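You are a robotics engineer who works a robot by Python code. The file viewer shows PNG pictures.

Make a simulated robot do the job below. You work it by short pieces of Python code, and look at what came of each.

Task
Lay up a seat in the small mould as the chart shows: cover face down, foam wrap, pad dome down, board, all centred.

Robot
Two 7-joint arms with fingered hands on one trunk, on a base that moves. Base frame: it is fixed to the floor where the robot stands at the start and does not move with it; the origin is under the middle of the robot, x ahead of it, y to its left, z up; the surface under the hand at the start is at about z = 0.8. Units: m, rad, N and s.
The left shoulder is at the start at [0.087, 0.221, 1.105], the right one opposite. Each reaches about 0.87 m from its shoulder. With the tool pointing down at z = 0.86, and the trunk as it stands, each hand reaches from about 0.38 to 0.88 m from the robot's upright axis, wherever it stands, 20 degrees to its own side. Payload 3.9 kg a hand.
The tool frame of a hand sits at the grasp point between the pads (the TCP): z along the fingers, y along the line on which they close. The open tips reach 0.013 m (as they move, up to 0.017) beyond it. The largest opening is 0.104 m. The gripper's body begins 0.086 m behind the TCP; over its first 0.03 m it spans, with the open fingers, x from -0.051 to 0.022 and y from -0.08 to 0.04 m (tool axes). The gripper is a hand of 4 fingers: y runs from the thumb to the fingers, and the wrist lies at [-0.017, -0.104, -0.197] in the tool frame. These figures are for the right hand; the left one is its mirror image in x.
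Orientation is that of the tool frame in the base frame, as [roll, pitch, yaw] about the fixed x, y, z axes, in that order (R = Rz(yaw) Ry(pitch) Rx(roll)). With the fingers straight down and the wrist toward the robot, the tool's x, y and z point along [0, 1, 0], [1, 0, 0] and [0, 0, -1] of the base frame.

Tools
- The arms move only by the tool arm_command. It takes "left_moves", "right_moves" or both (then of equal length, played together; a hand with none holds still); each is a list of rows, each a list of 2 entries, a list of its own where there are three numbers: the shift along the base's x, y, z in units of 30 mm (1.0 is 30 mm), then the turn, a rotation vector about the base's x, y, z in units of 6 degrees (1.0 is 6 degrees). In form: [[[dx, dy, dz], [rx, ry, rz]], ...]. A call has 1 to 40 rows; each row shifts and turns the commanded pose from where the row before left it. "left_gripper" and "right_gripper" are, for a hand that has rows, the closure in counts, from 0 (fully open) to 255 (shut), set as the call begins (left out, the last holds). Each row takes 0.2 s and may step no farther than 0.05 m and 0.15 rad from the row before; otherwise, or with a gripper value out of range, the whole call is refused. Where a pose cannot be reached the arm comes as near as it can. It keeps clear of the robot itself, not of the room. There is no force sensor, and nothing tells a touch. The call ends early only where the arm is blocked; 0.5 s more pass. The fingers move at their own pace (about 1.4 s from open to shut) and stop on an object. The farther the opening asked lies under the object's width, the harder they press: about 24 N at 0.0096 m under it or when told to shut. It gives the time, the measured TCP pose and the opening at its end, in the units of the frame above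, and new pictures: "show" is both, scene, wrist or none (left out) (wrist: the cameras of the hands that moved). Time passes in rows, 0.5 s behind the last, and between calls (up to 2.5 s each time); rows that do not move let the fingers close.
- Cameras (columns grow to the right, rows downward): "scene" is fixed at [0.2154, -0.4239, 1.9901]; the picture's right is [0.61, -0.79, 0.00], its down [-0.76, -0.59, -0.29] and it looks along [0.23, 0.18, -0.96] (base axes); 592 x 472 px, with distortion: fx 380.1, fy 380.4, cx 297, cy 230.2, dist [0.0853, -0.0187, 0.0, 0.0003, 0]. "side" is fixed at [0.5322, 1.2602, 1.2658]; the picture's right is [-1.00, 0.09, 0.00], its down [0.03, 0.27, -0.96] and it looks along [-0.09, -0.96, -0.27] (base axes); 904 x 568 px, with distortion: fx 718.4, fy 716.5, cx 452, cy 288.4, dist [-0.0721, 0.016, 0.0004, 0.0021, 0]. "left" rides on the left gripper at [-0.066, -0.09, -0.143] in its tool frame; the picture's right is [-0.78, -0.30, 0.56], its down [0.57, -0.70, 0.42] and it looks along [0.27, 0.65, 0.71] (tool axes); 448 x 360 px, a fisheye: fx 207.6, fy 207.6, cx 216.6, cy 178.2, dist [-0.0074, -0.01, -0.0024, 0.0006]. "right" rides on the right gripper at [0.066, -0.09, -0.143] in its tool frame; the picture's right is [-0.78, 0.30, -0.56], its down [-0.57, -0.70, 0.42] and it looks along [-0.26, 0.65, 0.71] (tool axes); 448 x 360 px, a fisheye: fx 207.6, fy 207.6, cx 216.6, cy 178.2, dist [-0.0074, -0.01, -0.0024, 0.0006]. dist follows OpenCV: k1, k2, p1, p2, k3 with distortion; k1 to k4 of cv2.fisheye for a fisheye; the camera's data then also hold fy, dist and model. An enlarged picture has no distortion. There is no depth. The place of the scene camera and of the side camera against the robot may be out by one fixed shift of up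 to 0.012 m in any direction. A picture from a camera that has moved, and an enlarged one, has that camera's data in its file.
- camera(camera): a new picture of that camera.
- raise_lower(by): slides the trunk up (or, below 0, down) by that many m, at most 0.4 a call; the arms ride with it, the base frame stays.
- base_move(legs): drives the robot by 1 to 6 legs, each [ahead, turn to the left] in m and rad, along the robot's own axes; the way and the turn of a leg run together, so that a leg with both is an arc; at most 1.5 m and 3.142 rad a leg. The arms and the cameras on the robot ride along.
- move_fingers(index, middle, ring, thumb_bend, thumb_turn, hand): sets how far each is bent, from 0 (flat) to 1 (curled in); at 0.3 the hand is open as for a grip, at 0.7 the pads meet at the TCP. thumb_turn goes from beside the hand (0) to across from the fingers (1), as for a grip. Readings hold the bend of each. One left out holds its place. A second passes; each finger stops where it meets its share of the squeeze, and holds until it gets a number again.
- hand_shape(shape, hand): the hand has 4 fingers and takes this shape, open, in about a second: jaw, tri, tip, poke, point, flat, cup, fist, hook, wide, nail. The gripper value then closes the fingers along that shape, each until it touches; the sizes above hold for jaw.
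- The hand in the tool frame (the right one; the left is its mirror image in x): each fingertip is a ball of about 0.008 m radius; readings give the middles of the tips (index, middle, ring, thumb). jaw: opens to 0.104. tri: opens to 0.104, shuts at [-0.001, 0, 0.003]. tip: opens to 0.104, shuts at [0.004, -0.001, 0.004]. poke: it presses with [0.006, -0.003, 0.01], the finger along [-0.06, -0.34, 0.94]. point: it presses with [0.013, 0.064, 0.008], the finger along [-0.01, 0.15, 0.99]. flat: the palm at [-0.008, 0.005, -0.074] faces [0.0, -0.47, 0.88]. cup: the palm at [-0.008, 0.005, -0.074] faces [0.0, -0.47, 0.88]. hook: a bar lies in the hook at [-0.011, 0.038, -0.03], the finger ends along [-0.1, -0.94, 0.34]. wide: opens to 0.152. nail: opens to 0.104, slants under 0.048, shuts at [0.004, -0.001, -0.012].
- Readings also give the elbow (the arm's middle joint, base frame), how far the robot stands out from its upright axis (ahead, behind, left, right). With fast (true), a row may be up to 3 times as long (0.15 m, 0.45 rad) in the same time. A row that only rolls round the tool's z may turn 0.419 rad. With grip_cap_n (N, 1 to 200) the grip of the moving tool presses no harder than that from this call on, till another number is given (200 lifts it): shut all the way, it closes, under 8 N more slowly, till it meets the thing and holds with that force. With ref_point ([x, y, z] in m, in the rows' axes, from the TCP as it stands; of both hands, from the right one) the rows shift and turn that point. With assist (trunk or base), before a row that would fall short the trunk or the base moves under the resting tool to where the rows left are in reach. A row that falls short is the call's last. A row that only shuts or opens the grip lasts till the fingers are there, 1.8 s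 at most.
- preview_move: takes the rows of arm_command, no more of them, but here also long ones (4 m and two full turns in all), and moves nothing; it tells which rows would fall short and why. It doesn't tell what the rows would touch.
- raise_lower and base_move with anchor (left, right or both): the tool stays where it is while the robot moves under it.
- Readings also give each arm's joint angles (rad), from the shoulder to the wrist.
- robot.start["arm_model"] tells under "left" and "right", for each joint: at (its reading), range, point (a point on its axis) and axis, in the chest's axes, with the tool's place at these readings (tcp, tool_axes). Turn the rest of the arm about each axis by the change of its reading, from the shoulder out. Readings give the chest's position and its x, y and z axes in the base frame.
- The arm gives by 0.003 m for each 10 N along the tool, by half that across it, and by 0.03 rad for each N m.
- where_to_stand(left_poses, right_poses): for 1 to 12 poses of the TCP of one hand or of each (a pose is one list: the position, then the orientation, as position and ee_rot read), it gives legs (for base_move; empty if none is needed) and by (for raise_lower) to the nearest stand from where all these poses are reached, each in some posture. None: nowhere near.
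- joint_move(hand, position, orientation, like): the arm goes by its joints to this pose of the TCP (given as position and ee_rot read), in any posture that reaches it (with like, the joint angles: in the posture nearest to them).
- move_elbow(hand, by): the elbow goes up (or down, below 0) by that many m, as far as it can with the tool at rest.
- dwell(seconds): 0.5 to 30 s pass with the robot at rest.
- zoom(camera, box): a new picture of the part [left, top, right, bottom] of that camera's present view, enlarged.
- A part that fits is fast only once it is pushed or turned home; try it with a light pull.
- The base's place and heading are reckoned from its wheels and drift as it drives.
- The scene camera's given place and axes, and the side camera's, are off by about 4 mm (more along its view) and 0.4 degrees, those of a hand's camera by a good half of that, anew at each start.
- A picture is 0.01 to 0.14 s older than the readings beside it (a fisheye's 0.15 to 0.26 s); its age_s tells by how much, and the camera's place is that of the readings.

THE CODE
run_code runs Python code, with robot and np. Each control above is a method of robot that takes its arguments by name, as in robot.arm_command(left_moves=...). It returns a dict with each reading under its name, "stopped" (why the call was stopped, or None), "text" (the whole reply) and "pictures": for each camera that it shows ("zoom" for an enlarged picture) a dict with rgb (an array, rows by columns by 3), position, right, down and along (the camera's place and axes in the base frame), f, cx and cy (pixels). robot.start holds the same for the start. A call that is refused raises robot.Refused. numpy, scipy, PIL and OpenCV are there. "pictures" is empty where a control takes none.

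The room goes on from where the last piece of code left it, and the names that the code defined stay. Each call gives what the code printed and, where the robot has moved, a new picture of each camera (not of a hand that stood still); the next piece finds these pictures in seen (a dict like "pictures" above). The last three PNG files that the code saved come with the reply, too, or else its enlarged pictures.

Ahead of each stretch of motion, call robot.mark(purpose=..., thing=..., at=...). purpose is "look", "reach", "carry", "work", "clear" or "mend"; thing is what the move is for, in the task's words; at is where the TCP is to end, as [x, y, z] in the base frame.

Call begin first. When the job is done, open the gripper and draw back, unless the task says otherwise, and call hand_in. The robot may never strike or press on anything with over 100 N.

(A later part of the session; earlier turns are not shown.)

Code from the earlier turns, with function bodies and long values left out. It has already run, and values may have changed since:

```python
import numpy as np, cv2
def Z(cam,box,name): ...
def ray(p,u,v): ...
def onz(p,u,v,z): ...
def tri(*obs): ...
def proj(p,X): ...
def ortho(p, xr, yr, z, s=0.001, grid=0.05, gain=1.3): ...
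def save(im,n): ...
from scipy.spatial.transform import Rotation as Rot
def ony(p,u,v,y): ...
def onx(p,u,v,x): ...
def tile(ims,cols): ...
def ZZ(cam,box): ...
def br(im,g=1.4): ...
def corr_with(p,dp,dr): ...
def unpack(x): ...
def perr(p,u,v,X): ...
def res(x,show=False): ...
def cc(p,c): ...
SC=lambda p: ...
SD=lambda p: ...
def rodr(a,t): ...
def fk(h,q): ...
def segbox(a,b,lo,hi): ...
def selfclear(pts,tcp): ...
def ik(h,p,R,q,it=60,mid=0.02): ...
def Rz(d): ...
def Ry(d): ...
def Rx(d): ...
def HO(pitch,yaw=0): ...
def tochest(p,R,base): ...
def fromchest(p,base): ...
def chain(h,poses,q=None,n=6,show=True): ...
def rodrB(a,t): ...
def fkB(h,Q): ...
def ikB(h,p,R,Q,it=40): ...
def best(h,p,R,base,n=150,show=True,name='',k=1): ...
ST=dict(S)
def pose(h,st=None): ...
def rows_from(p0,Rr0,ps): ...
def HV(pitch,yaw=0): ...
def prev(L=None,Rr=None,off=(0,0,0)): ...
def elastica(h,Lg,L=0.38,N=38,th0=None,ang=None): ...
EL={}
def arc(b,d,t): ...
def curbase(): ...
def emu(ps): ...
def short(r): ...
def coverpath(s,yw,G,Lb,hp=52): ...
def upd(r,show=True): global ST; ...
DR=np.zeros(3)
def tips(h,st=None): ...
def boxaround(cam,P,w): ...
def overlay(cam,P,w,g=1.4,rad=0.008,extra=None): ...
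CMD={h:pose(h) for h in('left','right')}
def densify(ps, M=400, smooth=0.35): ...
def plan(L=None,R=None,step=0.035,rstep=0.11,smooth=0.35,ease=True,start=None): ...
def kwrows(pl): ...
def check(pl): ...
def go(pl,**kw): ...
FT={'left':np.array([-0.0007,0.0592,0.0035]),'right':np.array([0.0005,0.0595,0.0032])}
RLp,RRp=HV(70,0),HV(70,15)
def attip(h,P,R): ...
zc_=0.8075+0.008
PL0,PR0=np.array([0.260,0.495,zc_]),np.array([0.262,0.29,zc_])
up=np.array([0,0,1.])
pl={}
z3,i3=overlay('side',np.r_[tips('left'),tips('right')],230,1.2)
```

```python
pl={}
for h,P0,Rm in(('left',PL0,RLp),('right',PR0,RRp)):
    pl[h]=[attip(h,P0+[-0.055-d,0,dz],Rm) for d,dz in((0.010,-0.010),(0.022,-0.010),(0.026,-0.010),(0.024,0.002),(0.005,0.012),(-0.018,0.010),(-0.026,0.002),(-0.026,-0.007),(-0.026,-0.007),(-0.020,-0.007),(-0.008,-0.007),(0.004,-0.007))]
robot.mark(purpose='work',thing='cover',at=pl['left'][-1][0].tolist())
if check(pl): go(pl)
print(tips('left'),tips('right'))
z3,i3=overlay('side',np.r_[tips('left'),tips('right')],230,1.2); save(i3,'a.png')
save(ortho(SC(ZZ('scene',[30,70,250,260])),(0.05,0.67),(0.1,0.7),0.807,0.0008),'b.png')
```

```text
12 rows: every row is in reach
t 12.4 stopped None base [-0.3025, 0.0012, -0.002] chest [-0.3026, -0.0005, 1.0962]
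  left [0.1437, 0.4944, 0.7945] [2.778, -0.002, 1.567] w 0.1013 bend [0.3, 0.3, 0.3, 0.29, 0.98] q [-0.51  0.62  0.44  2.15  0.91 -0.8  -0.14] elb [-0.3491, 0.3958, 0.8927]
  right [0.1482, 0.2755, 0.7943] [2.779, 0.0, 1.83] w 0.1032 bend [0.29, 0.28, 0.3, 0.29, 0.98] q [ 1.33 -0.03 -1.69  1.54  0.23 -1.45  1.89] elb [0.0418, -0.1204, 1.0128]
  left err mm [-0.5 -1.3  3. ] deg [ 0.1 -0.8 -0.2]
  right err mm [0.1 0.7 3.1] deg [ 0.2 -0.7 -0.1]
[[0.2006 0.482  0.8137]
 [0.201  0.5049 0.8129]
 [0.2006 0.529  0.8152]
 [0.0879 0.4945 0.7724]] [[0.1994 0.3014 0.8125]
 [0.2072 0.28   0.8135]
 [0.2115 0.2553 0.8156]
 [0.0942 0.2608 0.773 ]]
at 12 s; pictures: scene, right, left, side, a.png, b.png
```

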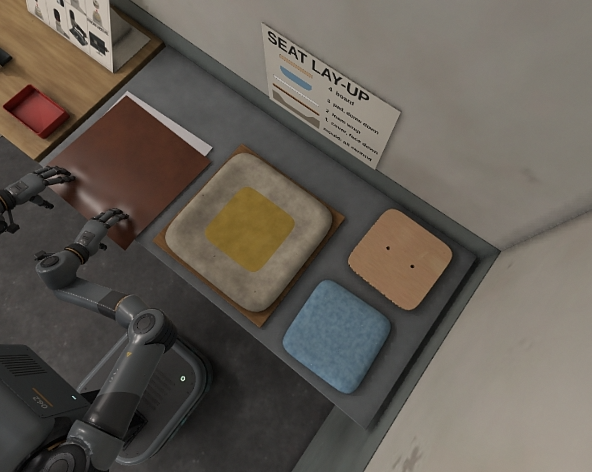

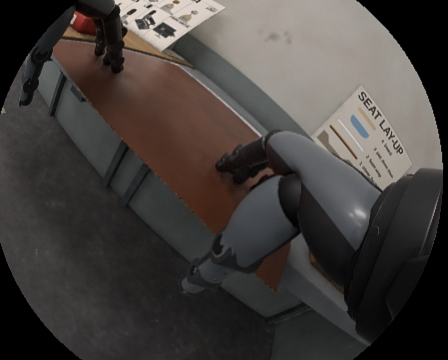

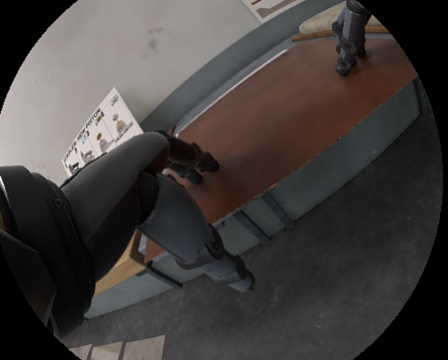

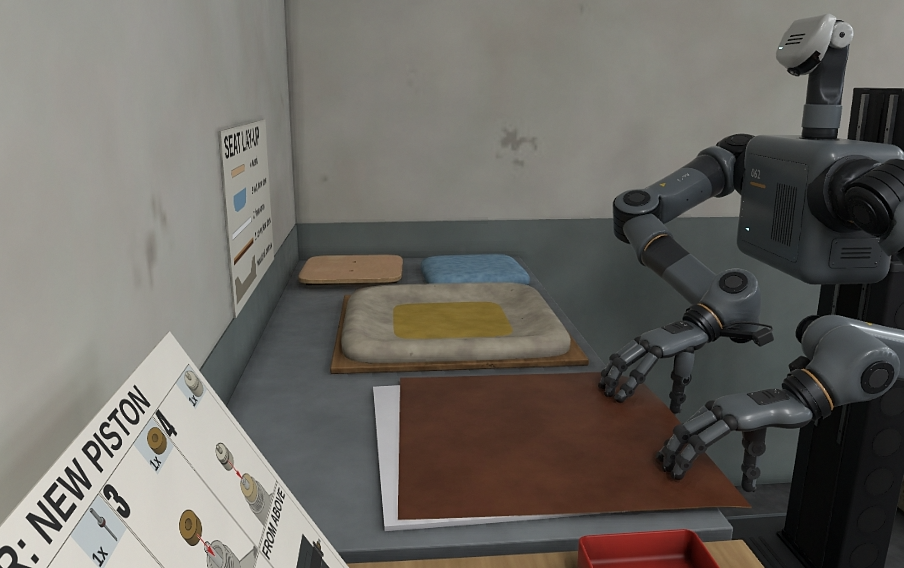

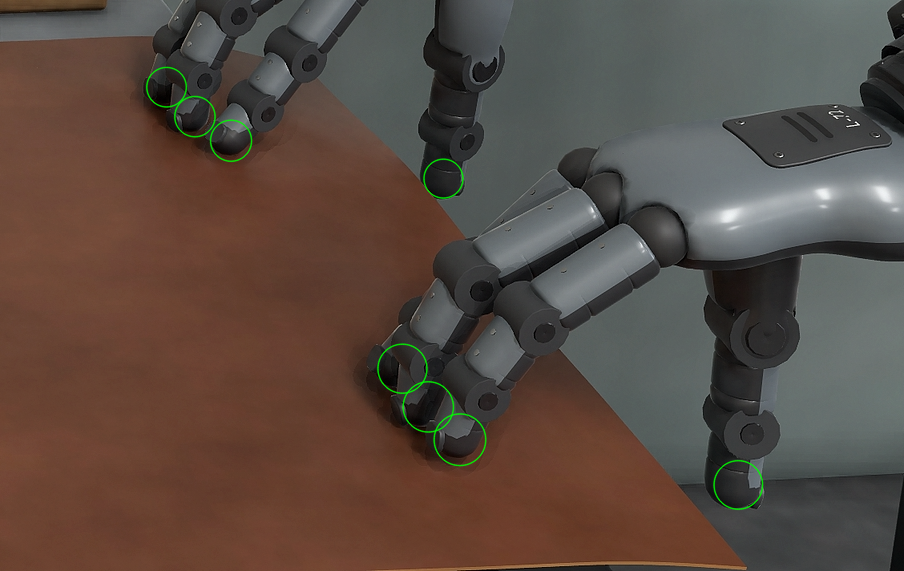

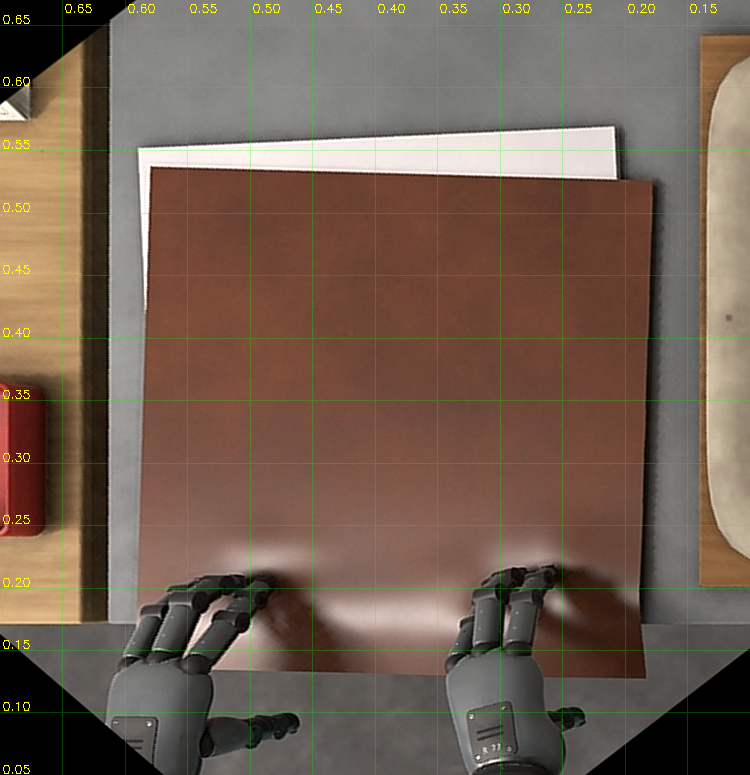

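```python
GL,GR=(np.array([0.150,0.495,0.811]),HV(35,0)),(np.array([0.144,0.285,0.811]),HV(35,15))
pl={}
for h,P0,Rm in(('left',PL0,RLp),('right',PR0,RRp)):
    pl[h]=[attip(h,P0+[-0.065,0,-0.007],Rm),attip(h,P0+[-0.066,0,0.004],Rm)]
p2=plan(L=[GL],R=[GR],start={h:pl[h][-1] for h in pl})
for h in pl:
    pl[h]+=p2[h]
    print(h,np.round([np.r_[(p+R@np.array(ST[h+'_fingertips'][3]))[[0,2]],(p+R@np.array(ST[h+'_fingertips'][1]))[[0,2]]] for p,R in pl[h]],3))
robot.mark(purpose='reach',thing='cover',at=GL[0].tolist())
if check(pl): go(pl)
z3,i3=overlay('side',np.r_[tips('left'),tips('right')],230,1.2); save(i3,'a.png')
save(ortho(SC(ZZ('scene',[30,70,250,260])),(0.05,0.67),(0.1,0.7),0.807,0.0008),'b.png')
```

```text
left [[0.082 0.77  0.196 0.809]
 [0.081 0.781 0.195 0.82 ]
 [0.083 0.779 0.195 0.824]
 [0.088 0.775 0.195 0.831]
 [0.094 0.771 0.194 0.838]
 [0.1   0.768 0.192 0.844]
 [0.106 0.765 0.191 0.85 ]
 [0.113 0.762 0.188 0.856]
 [0.116 0.761 0.187 0.858]]
right [[0.088 0.771 0.201 0.81 ]
 [0.087 0.782 0.2   0.821]
 [0.088 0.779 0.2   0.824]
 [0.091 0.775 0.198 0.831]
 [0.095 0.772 0.195 0.838]
 [0.099 0.768 0.192 0.845]
 [0.103 0.765 0.189 0.851]
 [0.108 0.763 0.185 0.857]
 [0.111 0.762 0.183 0.86 ]]
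9 rows: every row is in reach
t 14.6 stopped None base [-0.3026, 0.0012, -0.002] chest [-0.3031, 0.0003, 1.0966]
  left [0.1485, 0.4955, 0.8116] [2.182, 0.001, 1.574] w 0.1022 bend [0.33, 0.3, 0.3, 0.3, 0.98] q [-0.54  0.33  0.59  2.07  1.87 -0.48 -1.23] elb [-0.369, 0.3253, 0.8597]
  right [0.1436, 0.2854, 0.8128] [2.181, -0.003, 1.83] w 0.1026 bend [0.32, 0.3, 0.3, 0.3, 0.98] q [ 1.14 -0.16 -1.88  1.29 -0.45 -1.63  2.06] elb [0.0067, -0.1042, 0.9558]
  left err mm [-1.5  0.5  0.6] deg [-0.1  0.   0.2]
  right err mm [-0.4  0.4  1.8] deg [ 0.2  0.  -0.1]
at 15 s; pictures: scene, right, left, side, a.png, b.png
```

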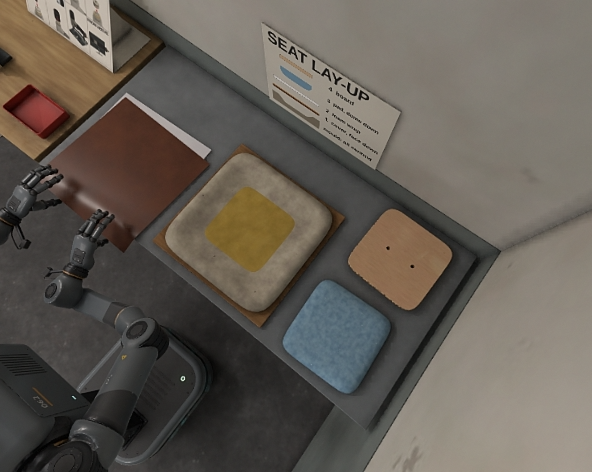

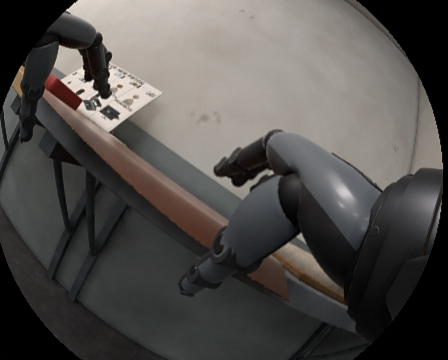

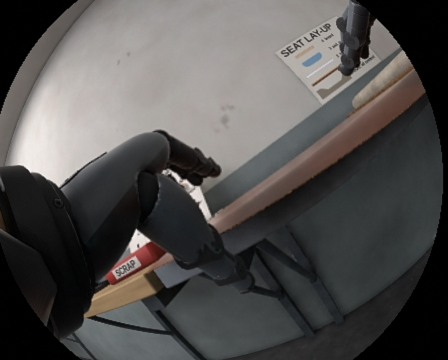

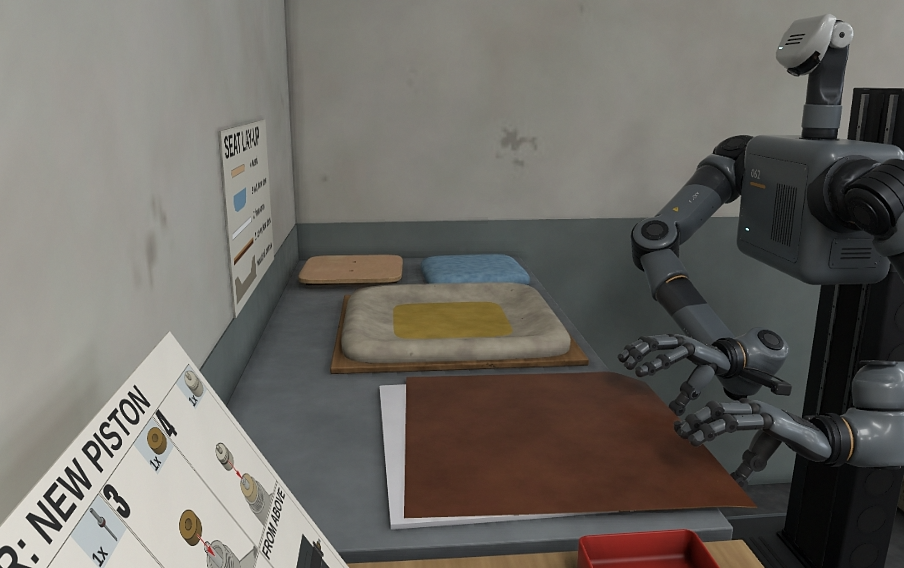

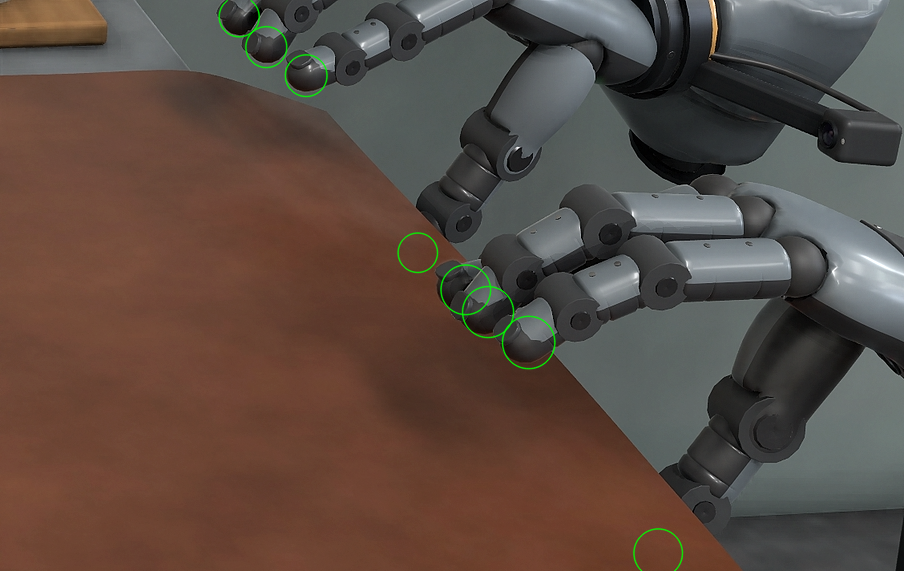

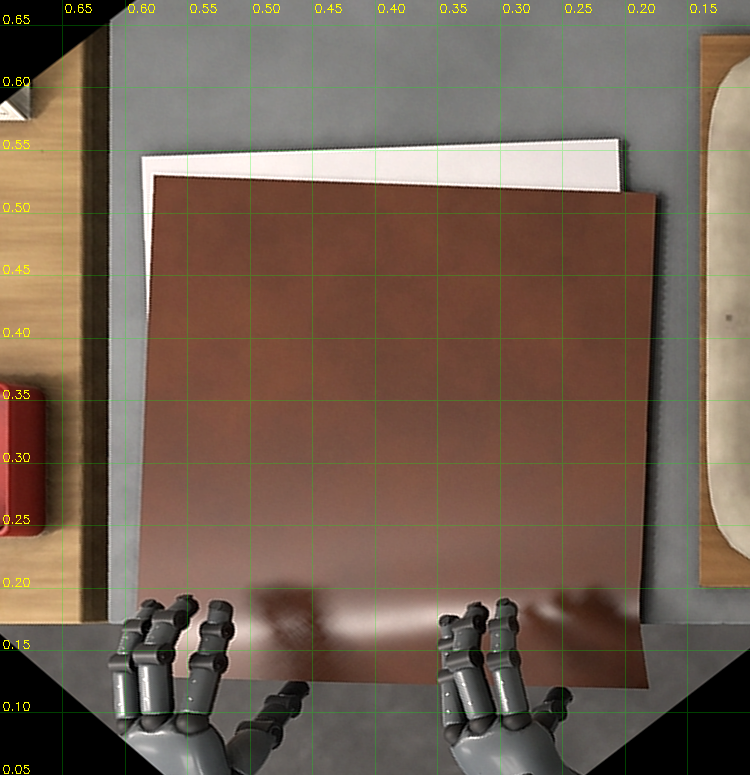

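```python
sd=cc(seen['side'],'side')
print('edge near right',ony(SD(z3) if False else z3,330,112,0.19),'near left',ony(sd,756,507,0.59))
e_l=ony(z3,660,472,0.495); print('edge along ray at y .495',e_l)
robot.mark(purpose='reach',thing='cover',at=GL[0].tolist())
r=go({h:[CMD[h]] for h in CMD},left_gripper=255,right_gripper=255)
print(tips('left'),tips('right'))
z3,i3=overlay('side',np.r_[tips('left'),tips('right')],200,1.2); save(i3,'a.png')
save(ortho(SC(ZZ('scene',[30,70,250,260])),(0.05,0.67),(0.1,0.7),0.807,0.0008),'b.png')
```

```text
edge near right [0.1177 0.19   0.7885] near left [0.1329 0.59   0.8056]
edge along ray at y .495 [0.1172 0.495  0.7919]
t 18.7 stopped None base [-0.3026, 0.0012, -0.002] chest [-0.3035, -0.0001, 1.0967]
  left [0.1492, 0.4951, 0.8134] [2.181, 0.002, 1.573] w 0.0 bend [0.68, 0.7, 0.72, 0.7, 1.0] q [-0.54  0.34  0.59  2.07  1.87 -0.48 -1.23] elb [-0.3716, 0.3234, 0.8539]
  right [0.1433, 0.2852, 0.8128] [2.181, -0.004, 1.832] w 0.0002 bend [0.67, 0.7, 0.71, 0.7, 1.0] q [ 1.14 -0.16 -1.88  1.29 -0.45 -1.63  2.06] elb [0.0089, -0.1028, 0.9554]
  left err mm [-0.8  0.1  2.4] deg [-0.1 -0.   0.1]
  right err mm [-0.7  0.2  1.8] deg [ 0.2  0.  -0. ]
[[0.1561 0.4881 0.8148]
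 [0.1559 0.506  0.8142]
 [0.1505 0.524  0.8141]
 [0.1472 0.4947 0.8021]] [[0.1485 0.2939 0.8151]
 [0.153  0.2768 0.8129]
 [0.1523 0.2572 0.8131]
 [0.1394 0.2836 0.8016]]
at 19 s; pictures: scene, right, left, side, a.png, b.png
```

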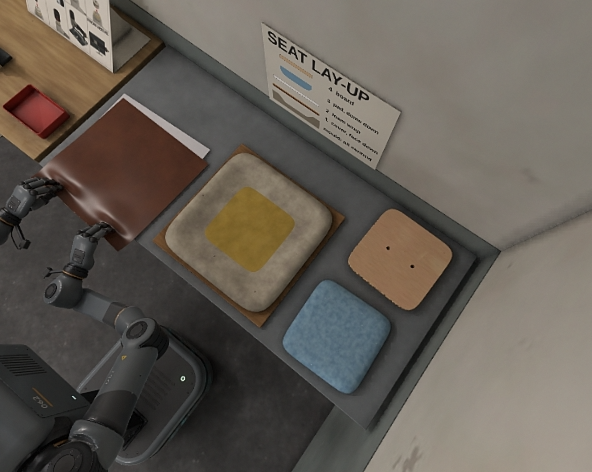

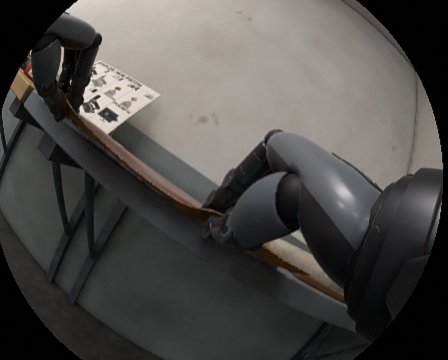

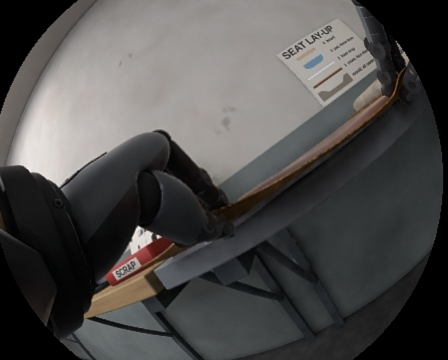

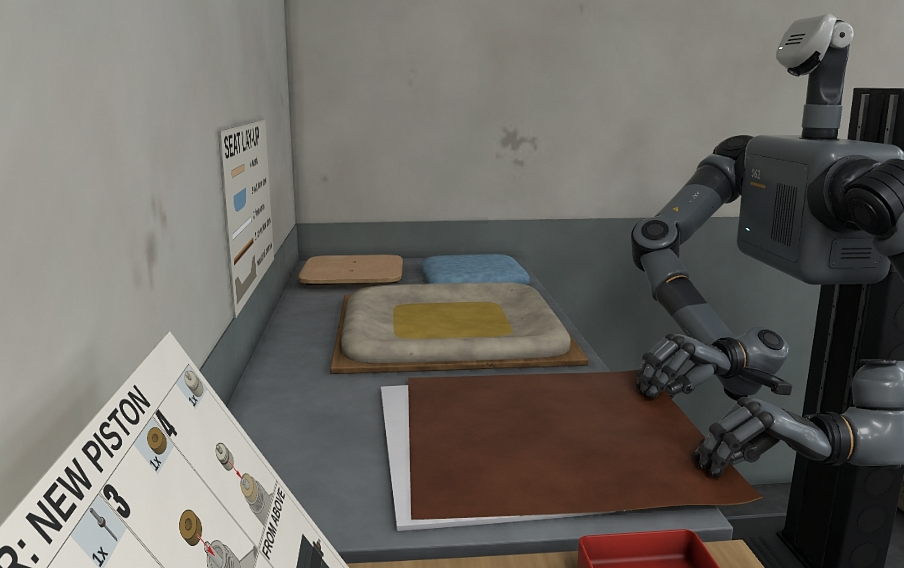

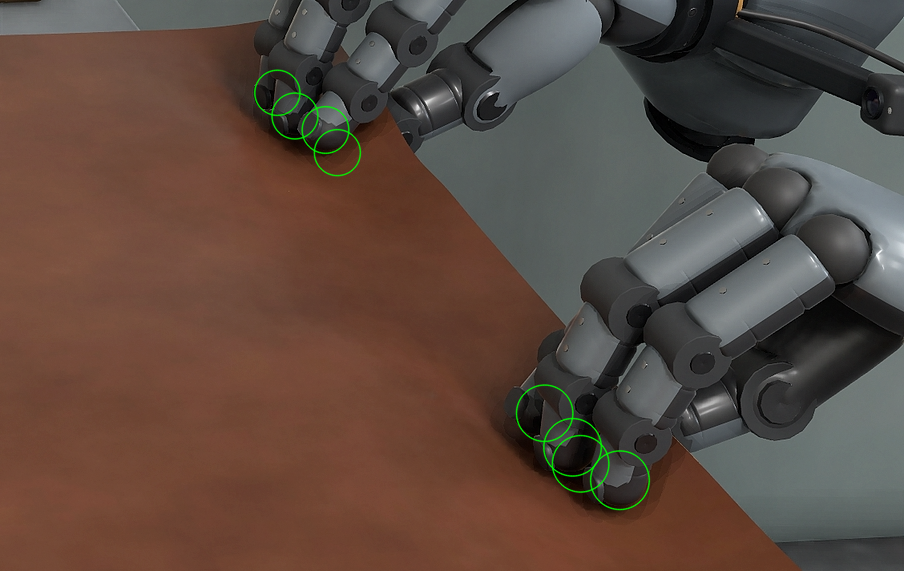

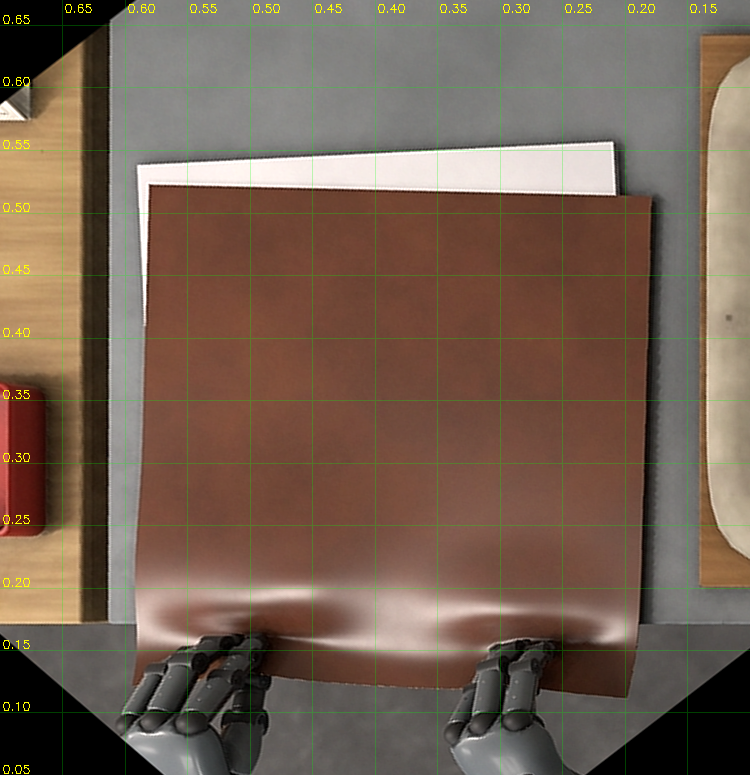

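```python
def peel(hh,x0,y,z0,pitch,yaw,Lg=0.05,less=0.01):
    dx=np.interp(hh,np.r_[0,EL[Lg][:,0]],np.r_[0,EL[Lg][:,1]])-less*min(1,hh/0.1)
    return (np.array([x0+dx,y,z0+hh]),HO(pitch,yaw))
hs=[(0.03,40),(0.06,46),(0.11,52),(0.2,54),(0.29,54),(0.345,54),(0.40,54)]
def peelpath(x0,y,yaw,hs):
    out=[peel(a,x0,y,0.811,b,yaw) for a,b in hs if a<0.37]
    return out
Lp=peelpath(0.150,0.495,0,hs); Rp=peelpath(0.144,0.285,15,hs)
Lfull=Lp+[((0.44,0.47,1.215),HO(54,1.4)),((0.36,0.28,1.245),HO(54,1.4)),((0.185,0.023,1.235),HO(56,1.4))]
Rfull=Rp+[((0.436,0.26,1.215),HO(54,16.4)),((0.36,0.07,1.245),HO(54,16.4)),((0.185,-0.187,1.235),HO(56,16.4))]
print(np.round([p for p,R in Lp],3))
check(plan(L=Lfull,R=Rfull,step=0.04))
pl=plan(L=Lp[:3],R=Rp[:3],step=0.025)
robot.mark(purpose='carry',thing='cover',at=Lp[2][0].tolist())
if check(pl): go(pl)
save(br(ZZ('side',[500,280,860,540])['rgb'],1.2),'a.png')
```

```text
[[0.154 0.495 0.841]
 [0.169 0.495 0.871]
 [0.209 0.495 0.921]
 [0.299 0.495 1.011]
 [0.389 0.495 1.101]
 [0.44  0.495 1.156]]
28 rows: right hand would fall short: row 13, 28 (row 13: the arm would meet the robot's body; short by 0.004 m and 0.0 rad
7 rows: every row is in reach
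t 20.8 stopped None base [-0.3026, 0.0012, -0.002] chest [-0.302, 0.0006, 1.0974]
  left [0.2083, 0.4952, 0.9213] [2.478, 0.0, 1.574] w 0.0 bend [0.68, 0.7, 0.72, 0.7, 1.0] q [-0.39  0.7   0.51  2.19  0.92 -0.67 -0.03] elb [-0.3165, 0.4174, 0.893]
  right [0.2014, 0.2858, 0.9209] [2.459, -0.202, 1.734] w 0.0002 bend [0.68, 0.7, 0.72, 0.7, 1.0] q [ 1.32 -0.01 -1.53  1.52 -0.08 -1.56  1.97] elb [0.0491, -0.1235, 1.0152]
  left err mm [-0.3  0.2  0.3] deg [ 0.  -0.   0.2]
  right err mm [-1.2  0.8 -0.1] deg [-0.2 -0.2 -0. ]
at 21 s; pictures: scene, right, left, side, a.png
```

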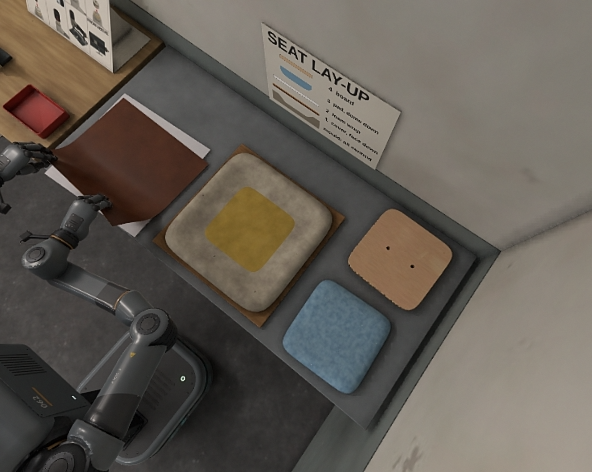

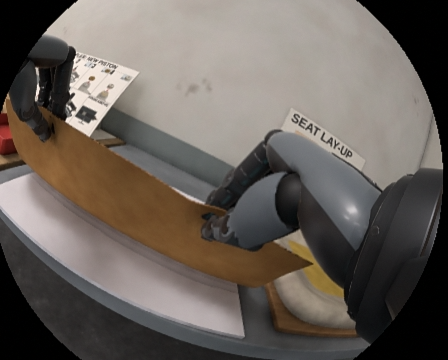

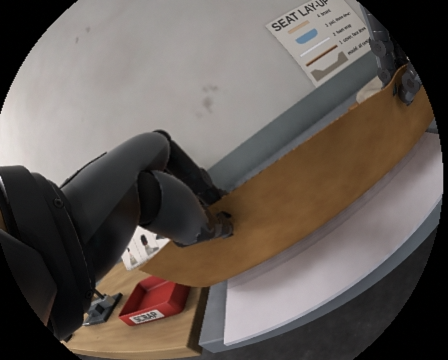

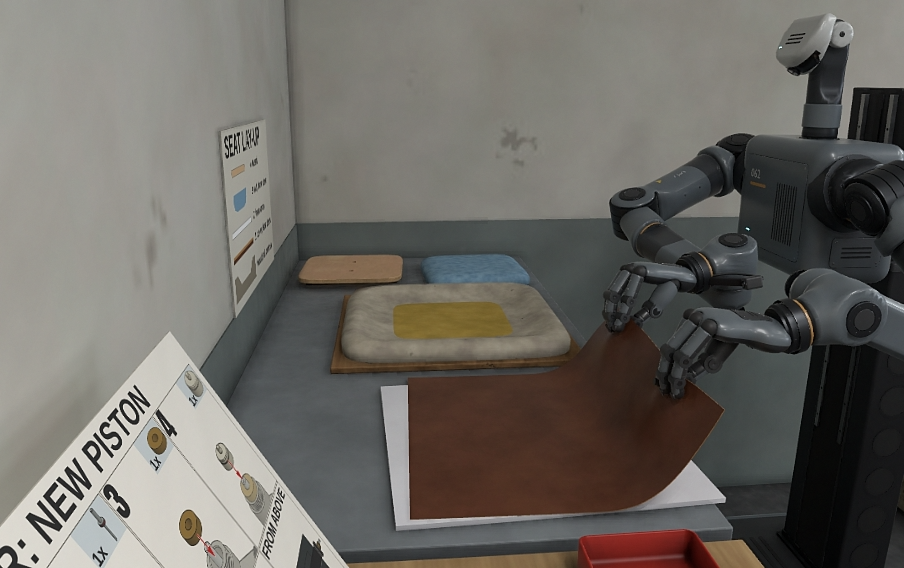

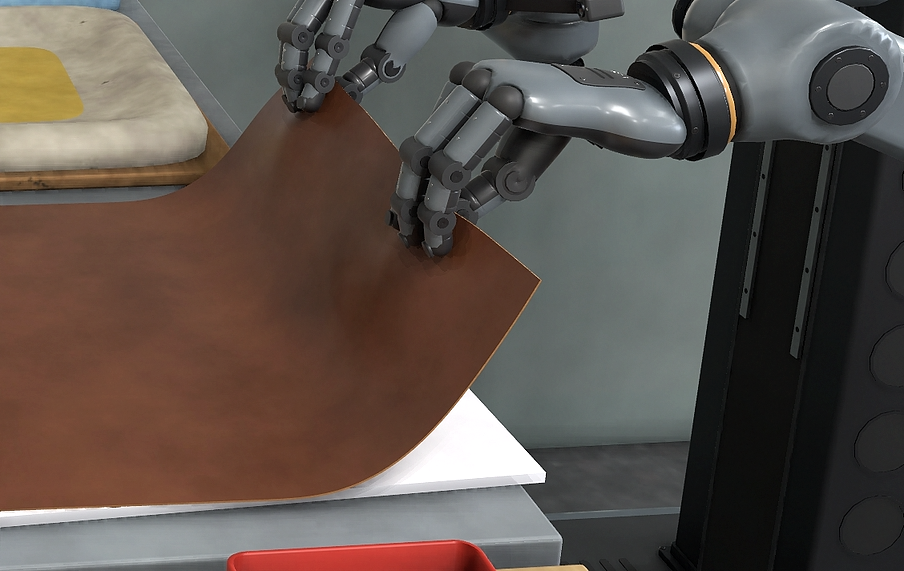

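```python
def both(x,yc,z,p,dy=0.105,skew=0.0,yl=1.4,yr=16.4):
    return (np.array([x+skew/2,yc+dy,z]),HO(p,yl)),(np.array([x-skew/2,yc-dy,z]),HO(p,yr))
def mk(wps,**k):
    B=[both(*w) if isinstance(w,tuple) else both(**w) for w in wps]; return plan(L=[b[0] for b in B],R=[b[1] for b in B],**k)
for p,xt,xe,ze,pe in((54,0.43,0.195,1.23,56),(60,0.435,0.195,1.23,60),(50,0.43,0.19,1.23,50),(60,0.42,0.2,1.23,65),(56,0.42,0.2,1.23,60)):
    pl=mk([dict(x=0.296,yc=0.39,z=1.011,p=p,skew=0.006),dict(x=0.386,yc=0.39,z=1.101,p=p,skew=0.006),dict(x=xt,yc=0.385,z=1.156,p=p,skew=0.006),(xt,0.36,1.215,p),(0.35,0.17,1.24,p),(xe,-0.082,ze,pe)],step=0.04)
    print(p,xt,xe,ze,pe,end=' '); check(pl)
```

```text
54 0.43 0.195 1.23 56 24 rows: every row is in reach
60 0.435 0.195 1.23 60 24 rows: right hand would fall short: row 9, 10, 24 (row 9: the arm would meet the robot's body; short by 0.006 m and 0.0 rad
50 0.43 0.19 1.23 50 24 rows: every row is in reach
60 0.42 0.2 1.23 65 23 rows: every row is in reach
56 0.42 0.2 1.23 60 23 rows: every row is in reach
at 21 s; pictures: scene, side
```

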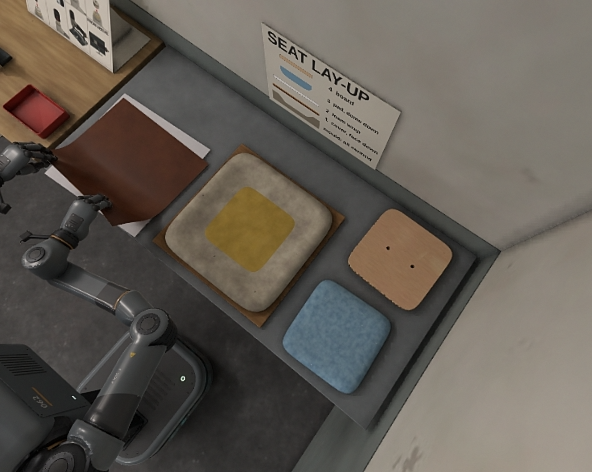

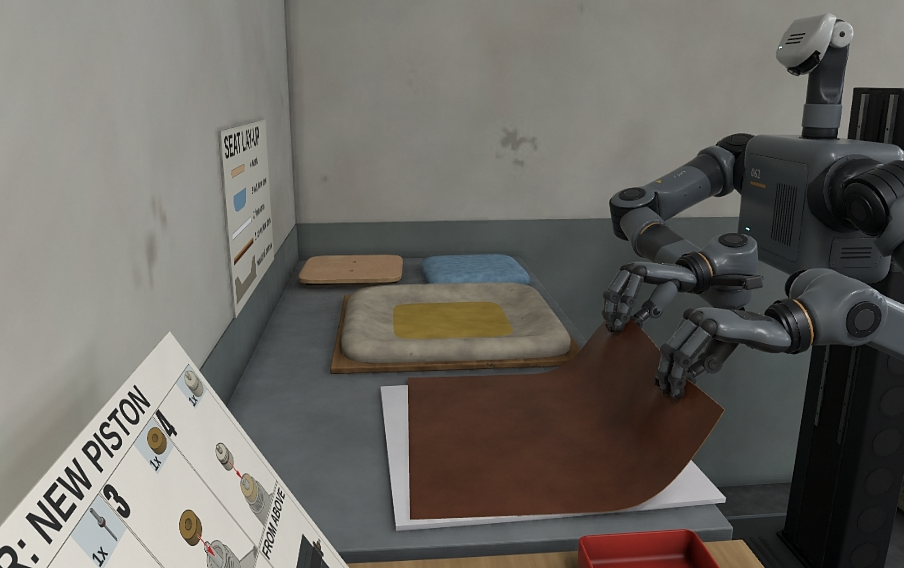

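```python
p=54;xt=0.428
pl=mk([dict(x=0.296,yc=0.39,z=1.011,p=p,skew=0.006),dict(x=0.386,yc=0.39,z=1.101,p=p,skew=0.006),dict(x=xt,yc=0.389,z=1.156,p=p,skew=0.006),(xt,0.37,1.215,p),(0.35,0.17,1.24,p),(0.2,-0.082,1.23,60)],step=0.035)
robot.mark(purpose='carry',thing='cover',at=pl['left'][-1][0].tolist())
if check(pl): go(pl)
zz=SD(ZZ('side',[380,20,800,400])); save(br(zz['rgb'],1.2),'a.png')
zq=SC(ZZ('scene',[60,130,360,400])); save(br(zq['rgb'],1.4),'b.png')
```

```text
27 rows: every row is in reach
t 26.6 stopped None base [-0.3026, 0.0012, -0.002] chest [-0.3018, 0.0003, 1.0978]
  left [0.2004, 0.0227, 1.2284] [2.612, -0.023, 1.587] w 0.0 bend [0.68, 0.7, 0.72, 0.7, 1.0] q [ 1.59  0.87 -0.8   2.26  0.81 -1.92  1.38] elb [0.0443, 0.3455, 1.1836]
  right [0.1985, -0.185, 1.2284] [2.6, -0.248, 1.719] w 0.0002 bend [0.68, 0.7, 0.72, 0.7, 1.0] q [ 0.7   1.44  0.1   2.42  1.21 -1.32  1.15] elb [-0.1221, -0.4947, 1.1115]
  left err mm [ 0.4 -0.3 -1.6] deg [ 0.1 -0.3  0.2]
  right err mm [-1.5  2.  -1.6] deg [0.1 0.  0.1]
at 28 s; pictures: scene, right, left, side, a.png, b.png
```

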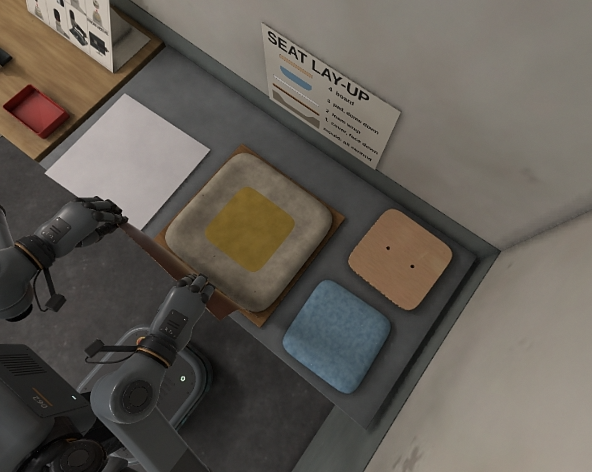

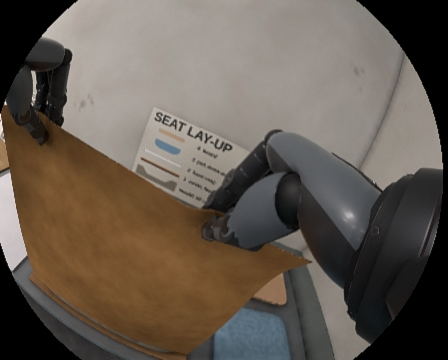

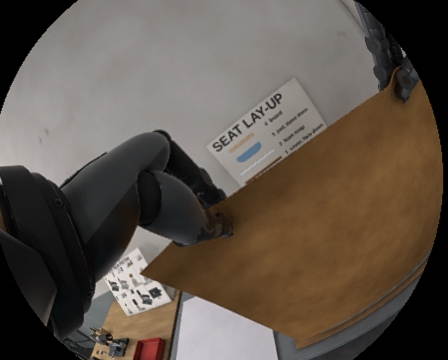

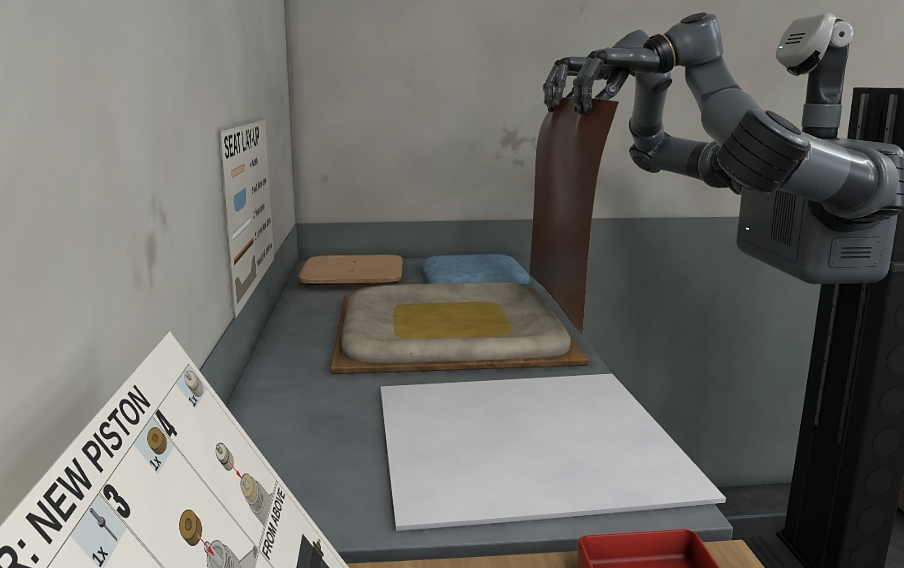

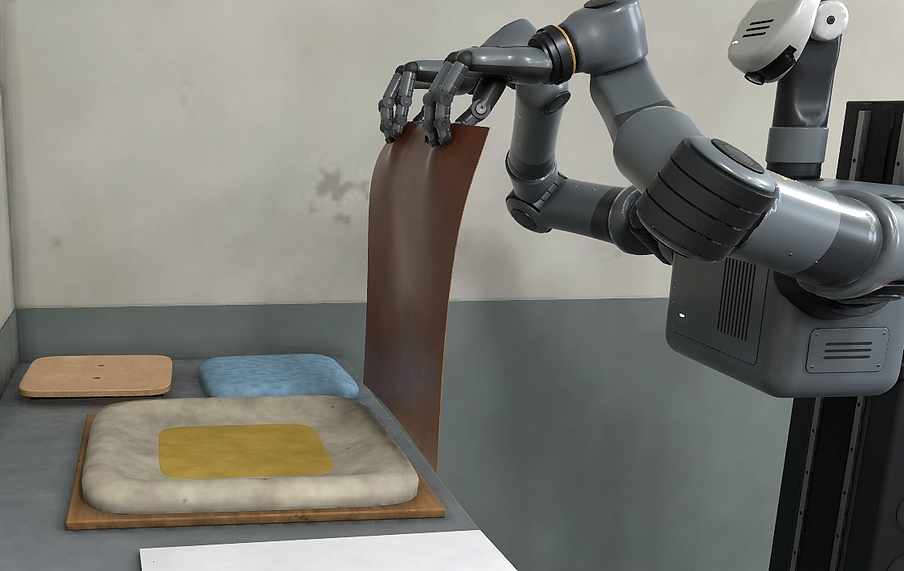

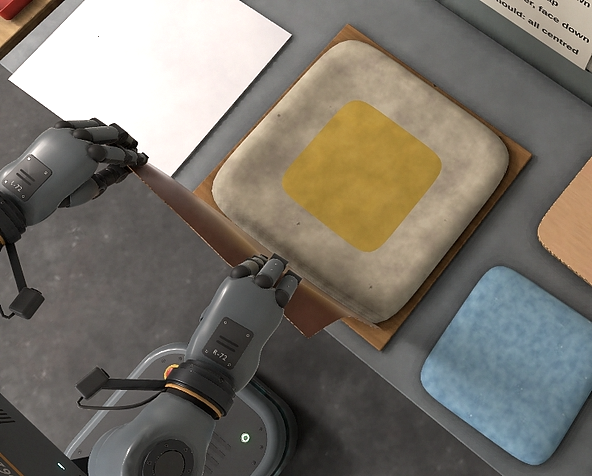

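```python
zz=SD(ZZ('side',[500,240,640,360])); save(br(zz['rgb'],1.2),'a.png')
zq=SC(ZZ('scene',[150,220,280,335])); save(br(zq['rgb'],1.7),'b.png')
zl=cc(ZZ('left',[250,280,350,360]),'left'); zr=cc(ZZ('right',[130,290,230,360]),'right')
save(br(tile([zl['rgb'],zr['rgb']],2),1.4),'c.png')
print(proj(zz,[[0.21,0.118,0.86],[0.21,-0.282,0.86]]),proj(zq,[[0.21,0.118,0.86],[0.21,-0.282,0.86]]),proj(zl,[[0.21,0.118,0.86]]),proj(zr,[[0.21,-0.282,0.86]]))
```

```text
[[513.7251 425.7465]
 [291.1368 153.4749]] [[ 40.2371  74.531 ]
 [459.1313 413.3305]] [[160.5008 226.2475]] [[264.9187 353.788 ]]
at 28 s; pictures: a.png, b.png, c.png
```

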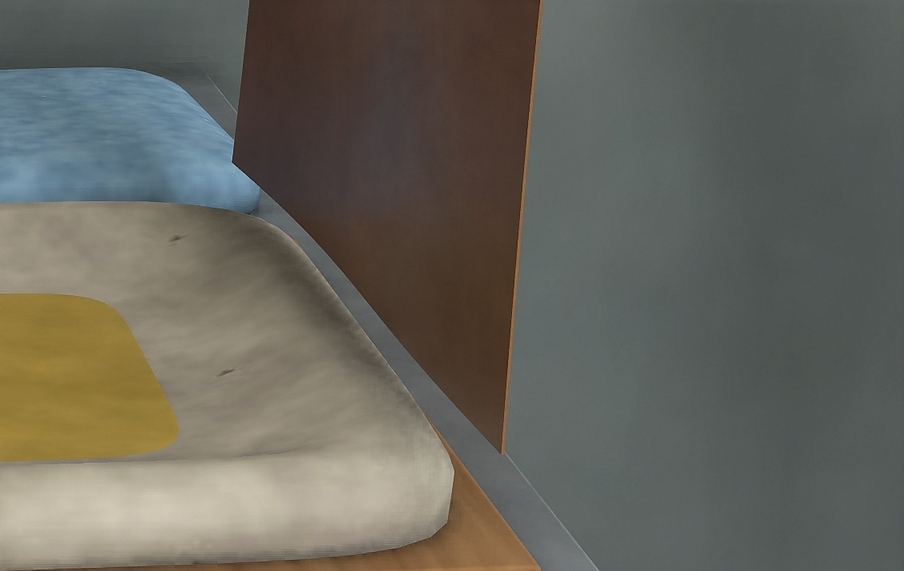

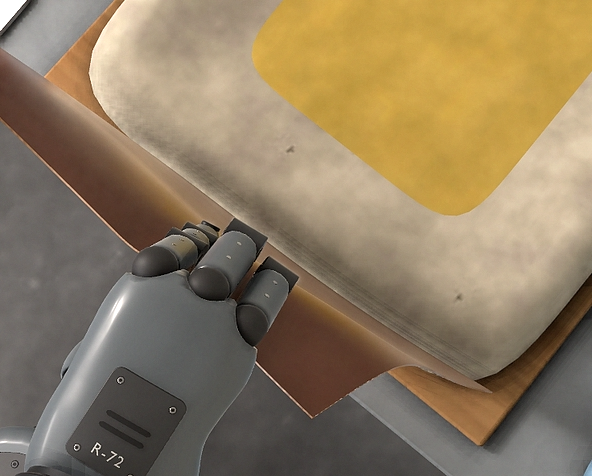

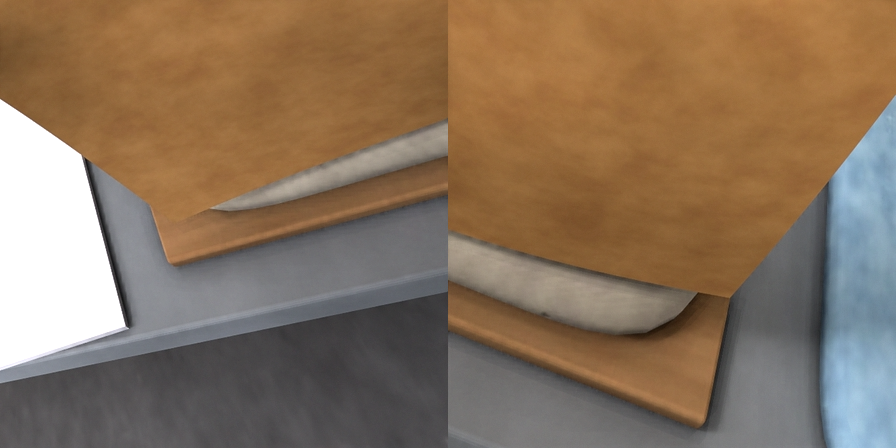

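```python
print('right bottom',tri((zz,232,161),(zq,492,391),(zr,731-448,297)))
print('left bottom',tri((zz,502,454),(zl,172,222)))
print('mould corners from hands',onz(zl,172,263,0.812),onz(zr,706-448,425,0.812))
def layw(hh,xe,Lg=0.05,L=0.369):
    # hinge table is for L=0.38; xe = near end's x
    dx=np.interp(hh+0.011*(hh>0.25),np.r_[0,EL[Lg][:,0]],np.r_[0,EL[Lg][:,1]])
    return xe+L-dx
for hh in(0.35,0.33,0.3,0.25,0.2,0.15,0.1,0.06,0.04): print(hh,round(layw(hh,0.222),3))
```

```text
right bottom (array([ 0.2363, -0.2888,  0.8546]), [np.float64(0.0009752920878640056), np.float64(0.0011754467947090504), np.float64(0.0013958582815829983)])
left bottom (array([0.2135, 0.1124, 0.8477]), [np.float64(0.0012782464004228963), np.float64(0.001278246400422929)])
mould corners from hands [0.2054 0.136  0.812 ] [ 0.2013 -0.2989  0.812 ]
0.35 0.271
0.33 0.295
0.3 0.322
0.25 0.382
0.2 0.432
0.15 0.482
0.1 0.532
0.06 0.566
0.04 0.579
at 28 s; pictures: none, as the robot has not moved
```

```python
def both2(x,yc,z,p,a,sk=0.0035,dy=0.105,yl=0.5,yr=15.5):
    # a: direction (deg above horizontal, toward +x) in which the sheet runs into the hands
    d=np.array([np.cos(np.radians(a)),0,np.sin(np.radians(a))])*sk/2
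    return (np.array([x,yc+dy,z])+d,HO(p,yl)),(np.array([x,yc-dy,z])-d,HO(p,yr))
def mk2(wps,**k):
    B=[both2(*w) for w in wps]; return plan(L=[b[0] for b in B],R=[b[1] for b in B],**k)
yc=-0.082
w1=[(0.194,yc,1.226,70,90),(0.198,yc,1.203,75,90),(0.25,yc,1.185,82,90),(0.31,yc,1.14,88,90),(0.41,yc,1.045,95,90)]
pl=mk2(w1,step=0.025); ok=check(pl)
w2=[(0.41-0.22,yc,1.045,95,90),(0.465-.22,yc,0.995,100,90),(0.515-.22,yc,0.945,106,80),(0.56-.22,yc,0.90,112,50),(0.59-.22,yc,0.89,112,30)]
check(mk2(w1+w2,step=0.04))
```

```text
15 rows: every row is in reach
20 rows: every row is in reach
at 28 s; pictures: scene, side
```

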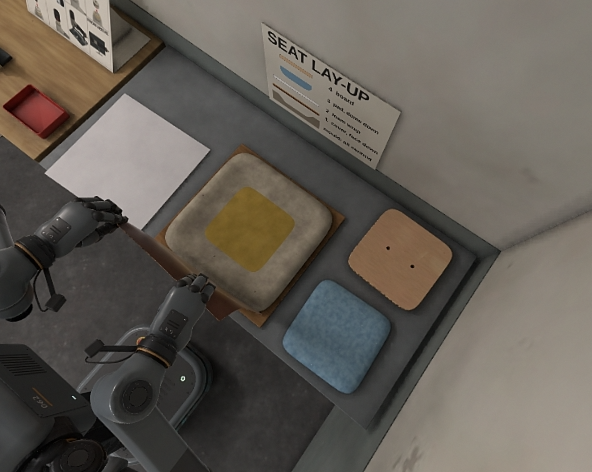

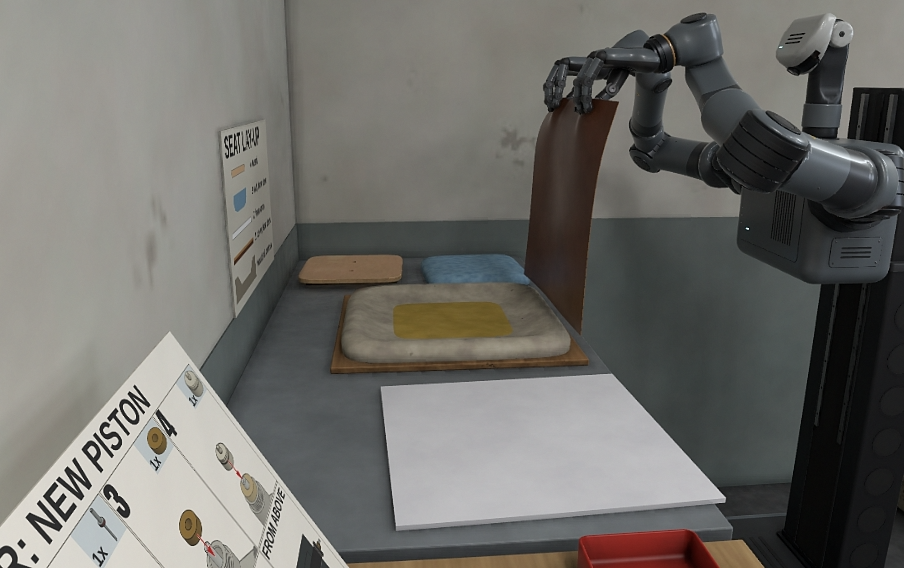

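```python
pl=mk2(w1[:2],step=0.02,rstep=0.07)
robot.mark(purpose='carry',thing='cover',at=[0.59,0.023,0.89])
if check(pl): go(pl)
zz=SD(ZZ('side',[500,250,640,370])); save(br(zz['rgb'],1.2),'a.png')
zq=SC(ZZ('scene',[150,220,280,335])); save(br(zq['rgb'],1.7),'b.png')
```

```text
5 rows: every row is in reach
t 29.7 stopped None base [-0.3026, 0.0012, -0.002] chest [-0.3017, 0.0001, 1.0982]
  left [0.198, 0.0215, 1.2049] [2.879, -0.012, 1.571] w 0.0 bend [0.67, 0.7, 0.72, 0.7, 1.0] q [ 1.7   0.96 -0.86  2.17  1.18 -1.84  1.43] elb [0.0266, 0.355, 1.2172]
  right [0.1963, -0.1862, 1.2015] [2.868, -0.264, 1.643] w 0.0002 bend [0.68, 0.7, 0.72, 0.7, 1.0] q [ 0.89  1.47 -0.07  2.32  1.44 -1.45  1.14] elb [-0.1072, -0.4874, 1.1366]
  left err mm [-0.  -1.5  0.2] deg [ 0.2 -0.  -0.1]
  right err mm [-1.7  0.8  0.3] deg [ 0.2 -0.1 -0. ]
at 30 s; pictures: scene, right, left, side, a.png, b.png
```

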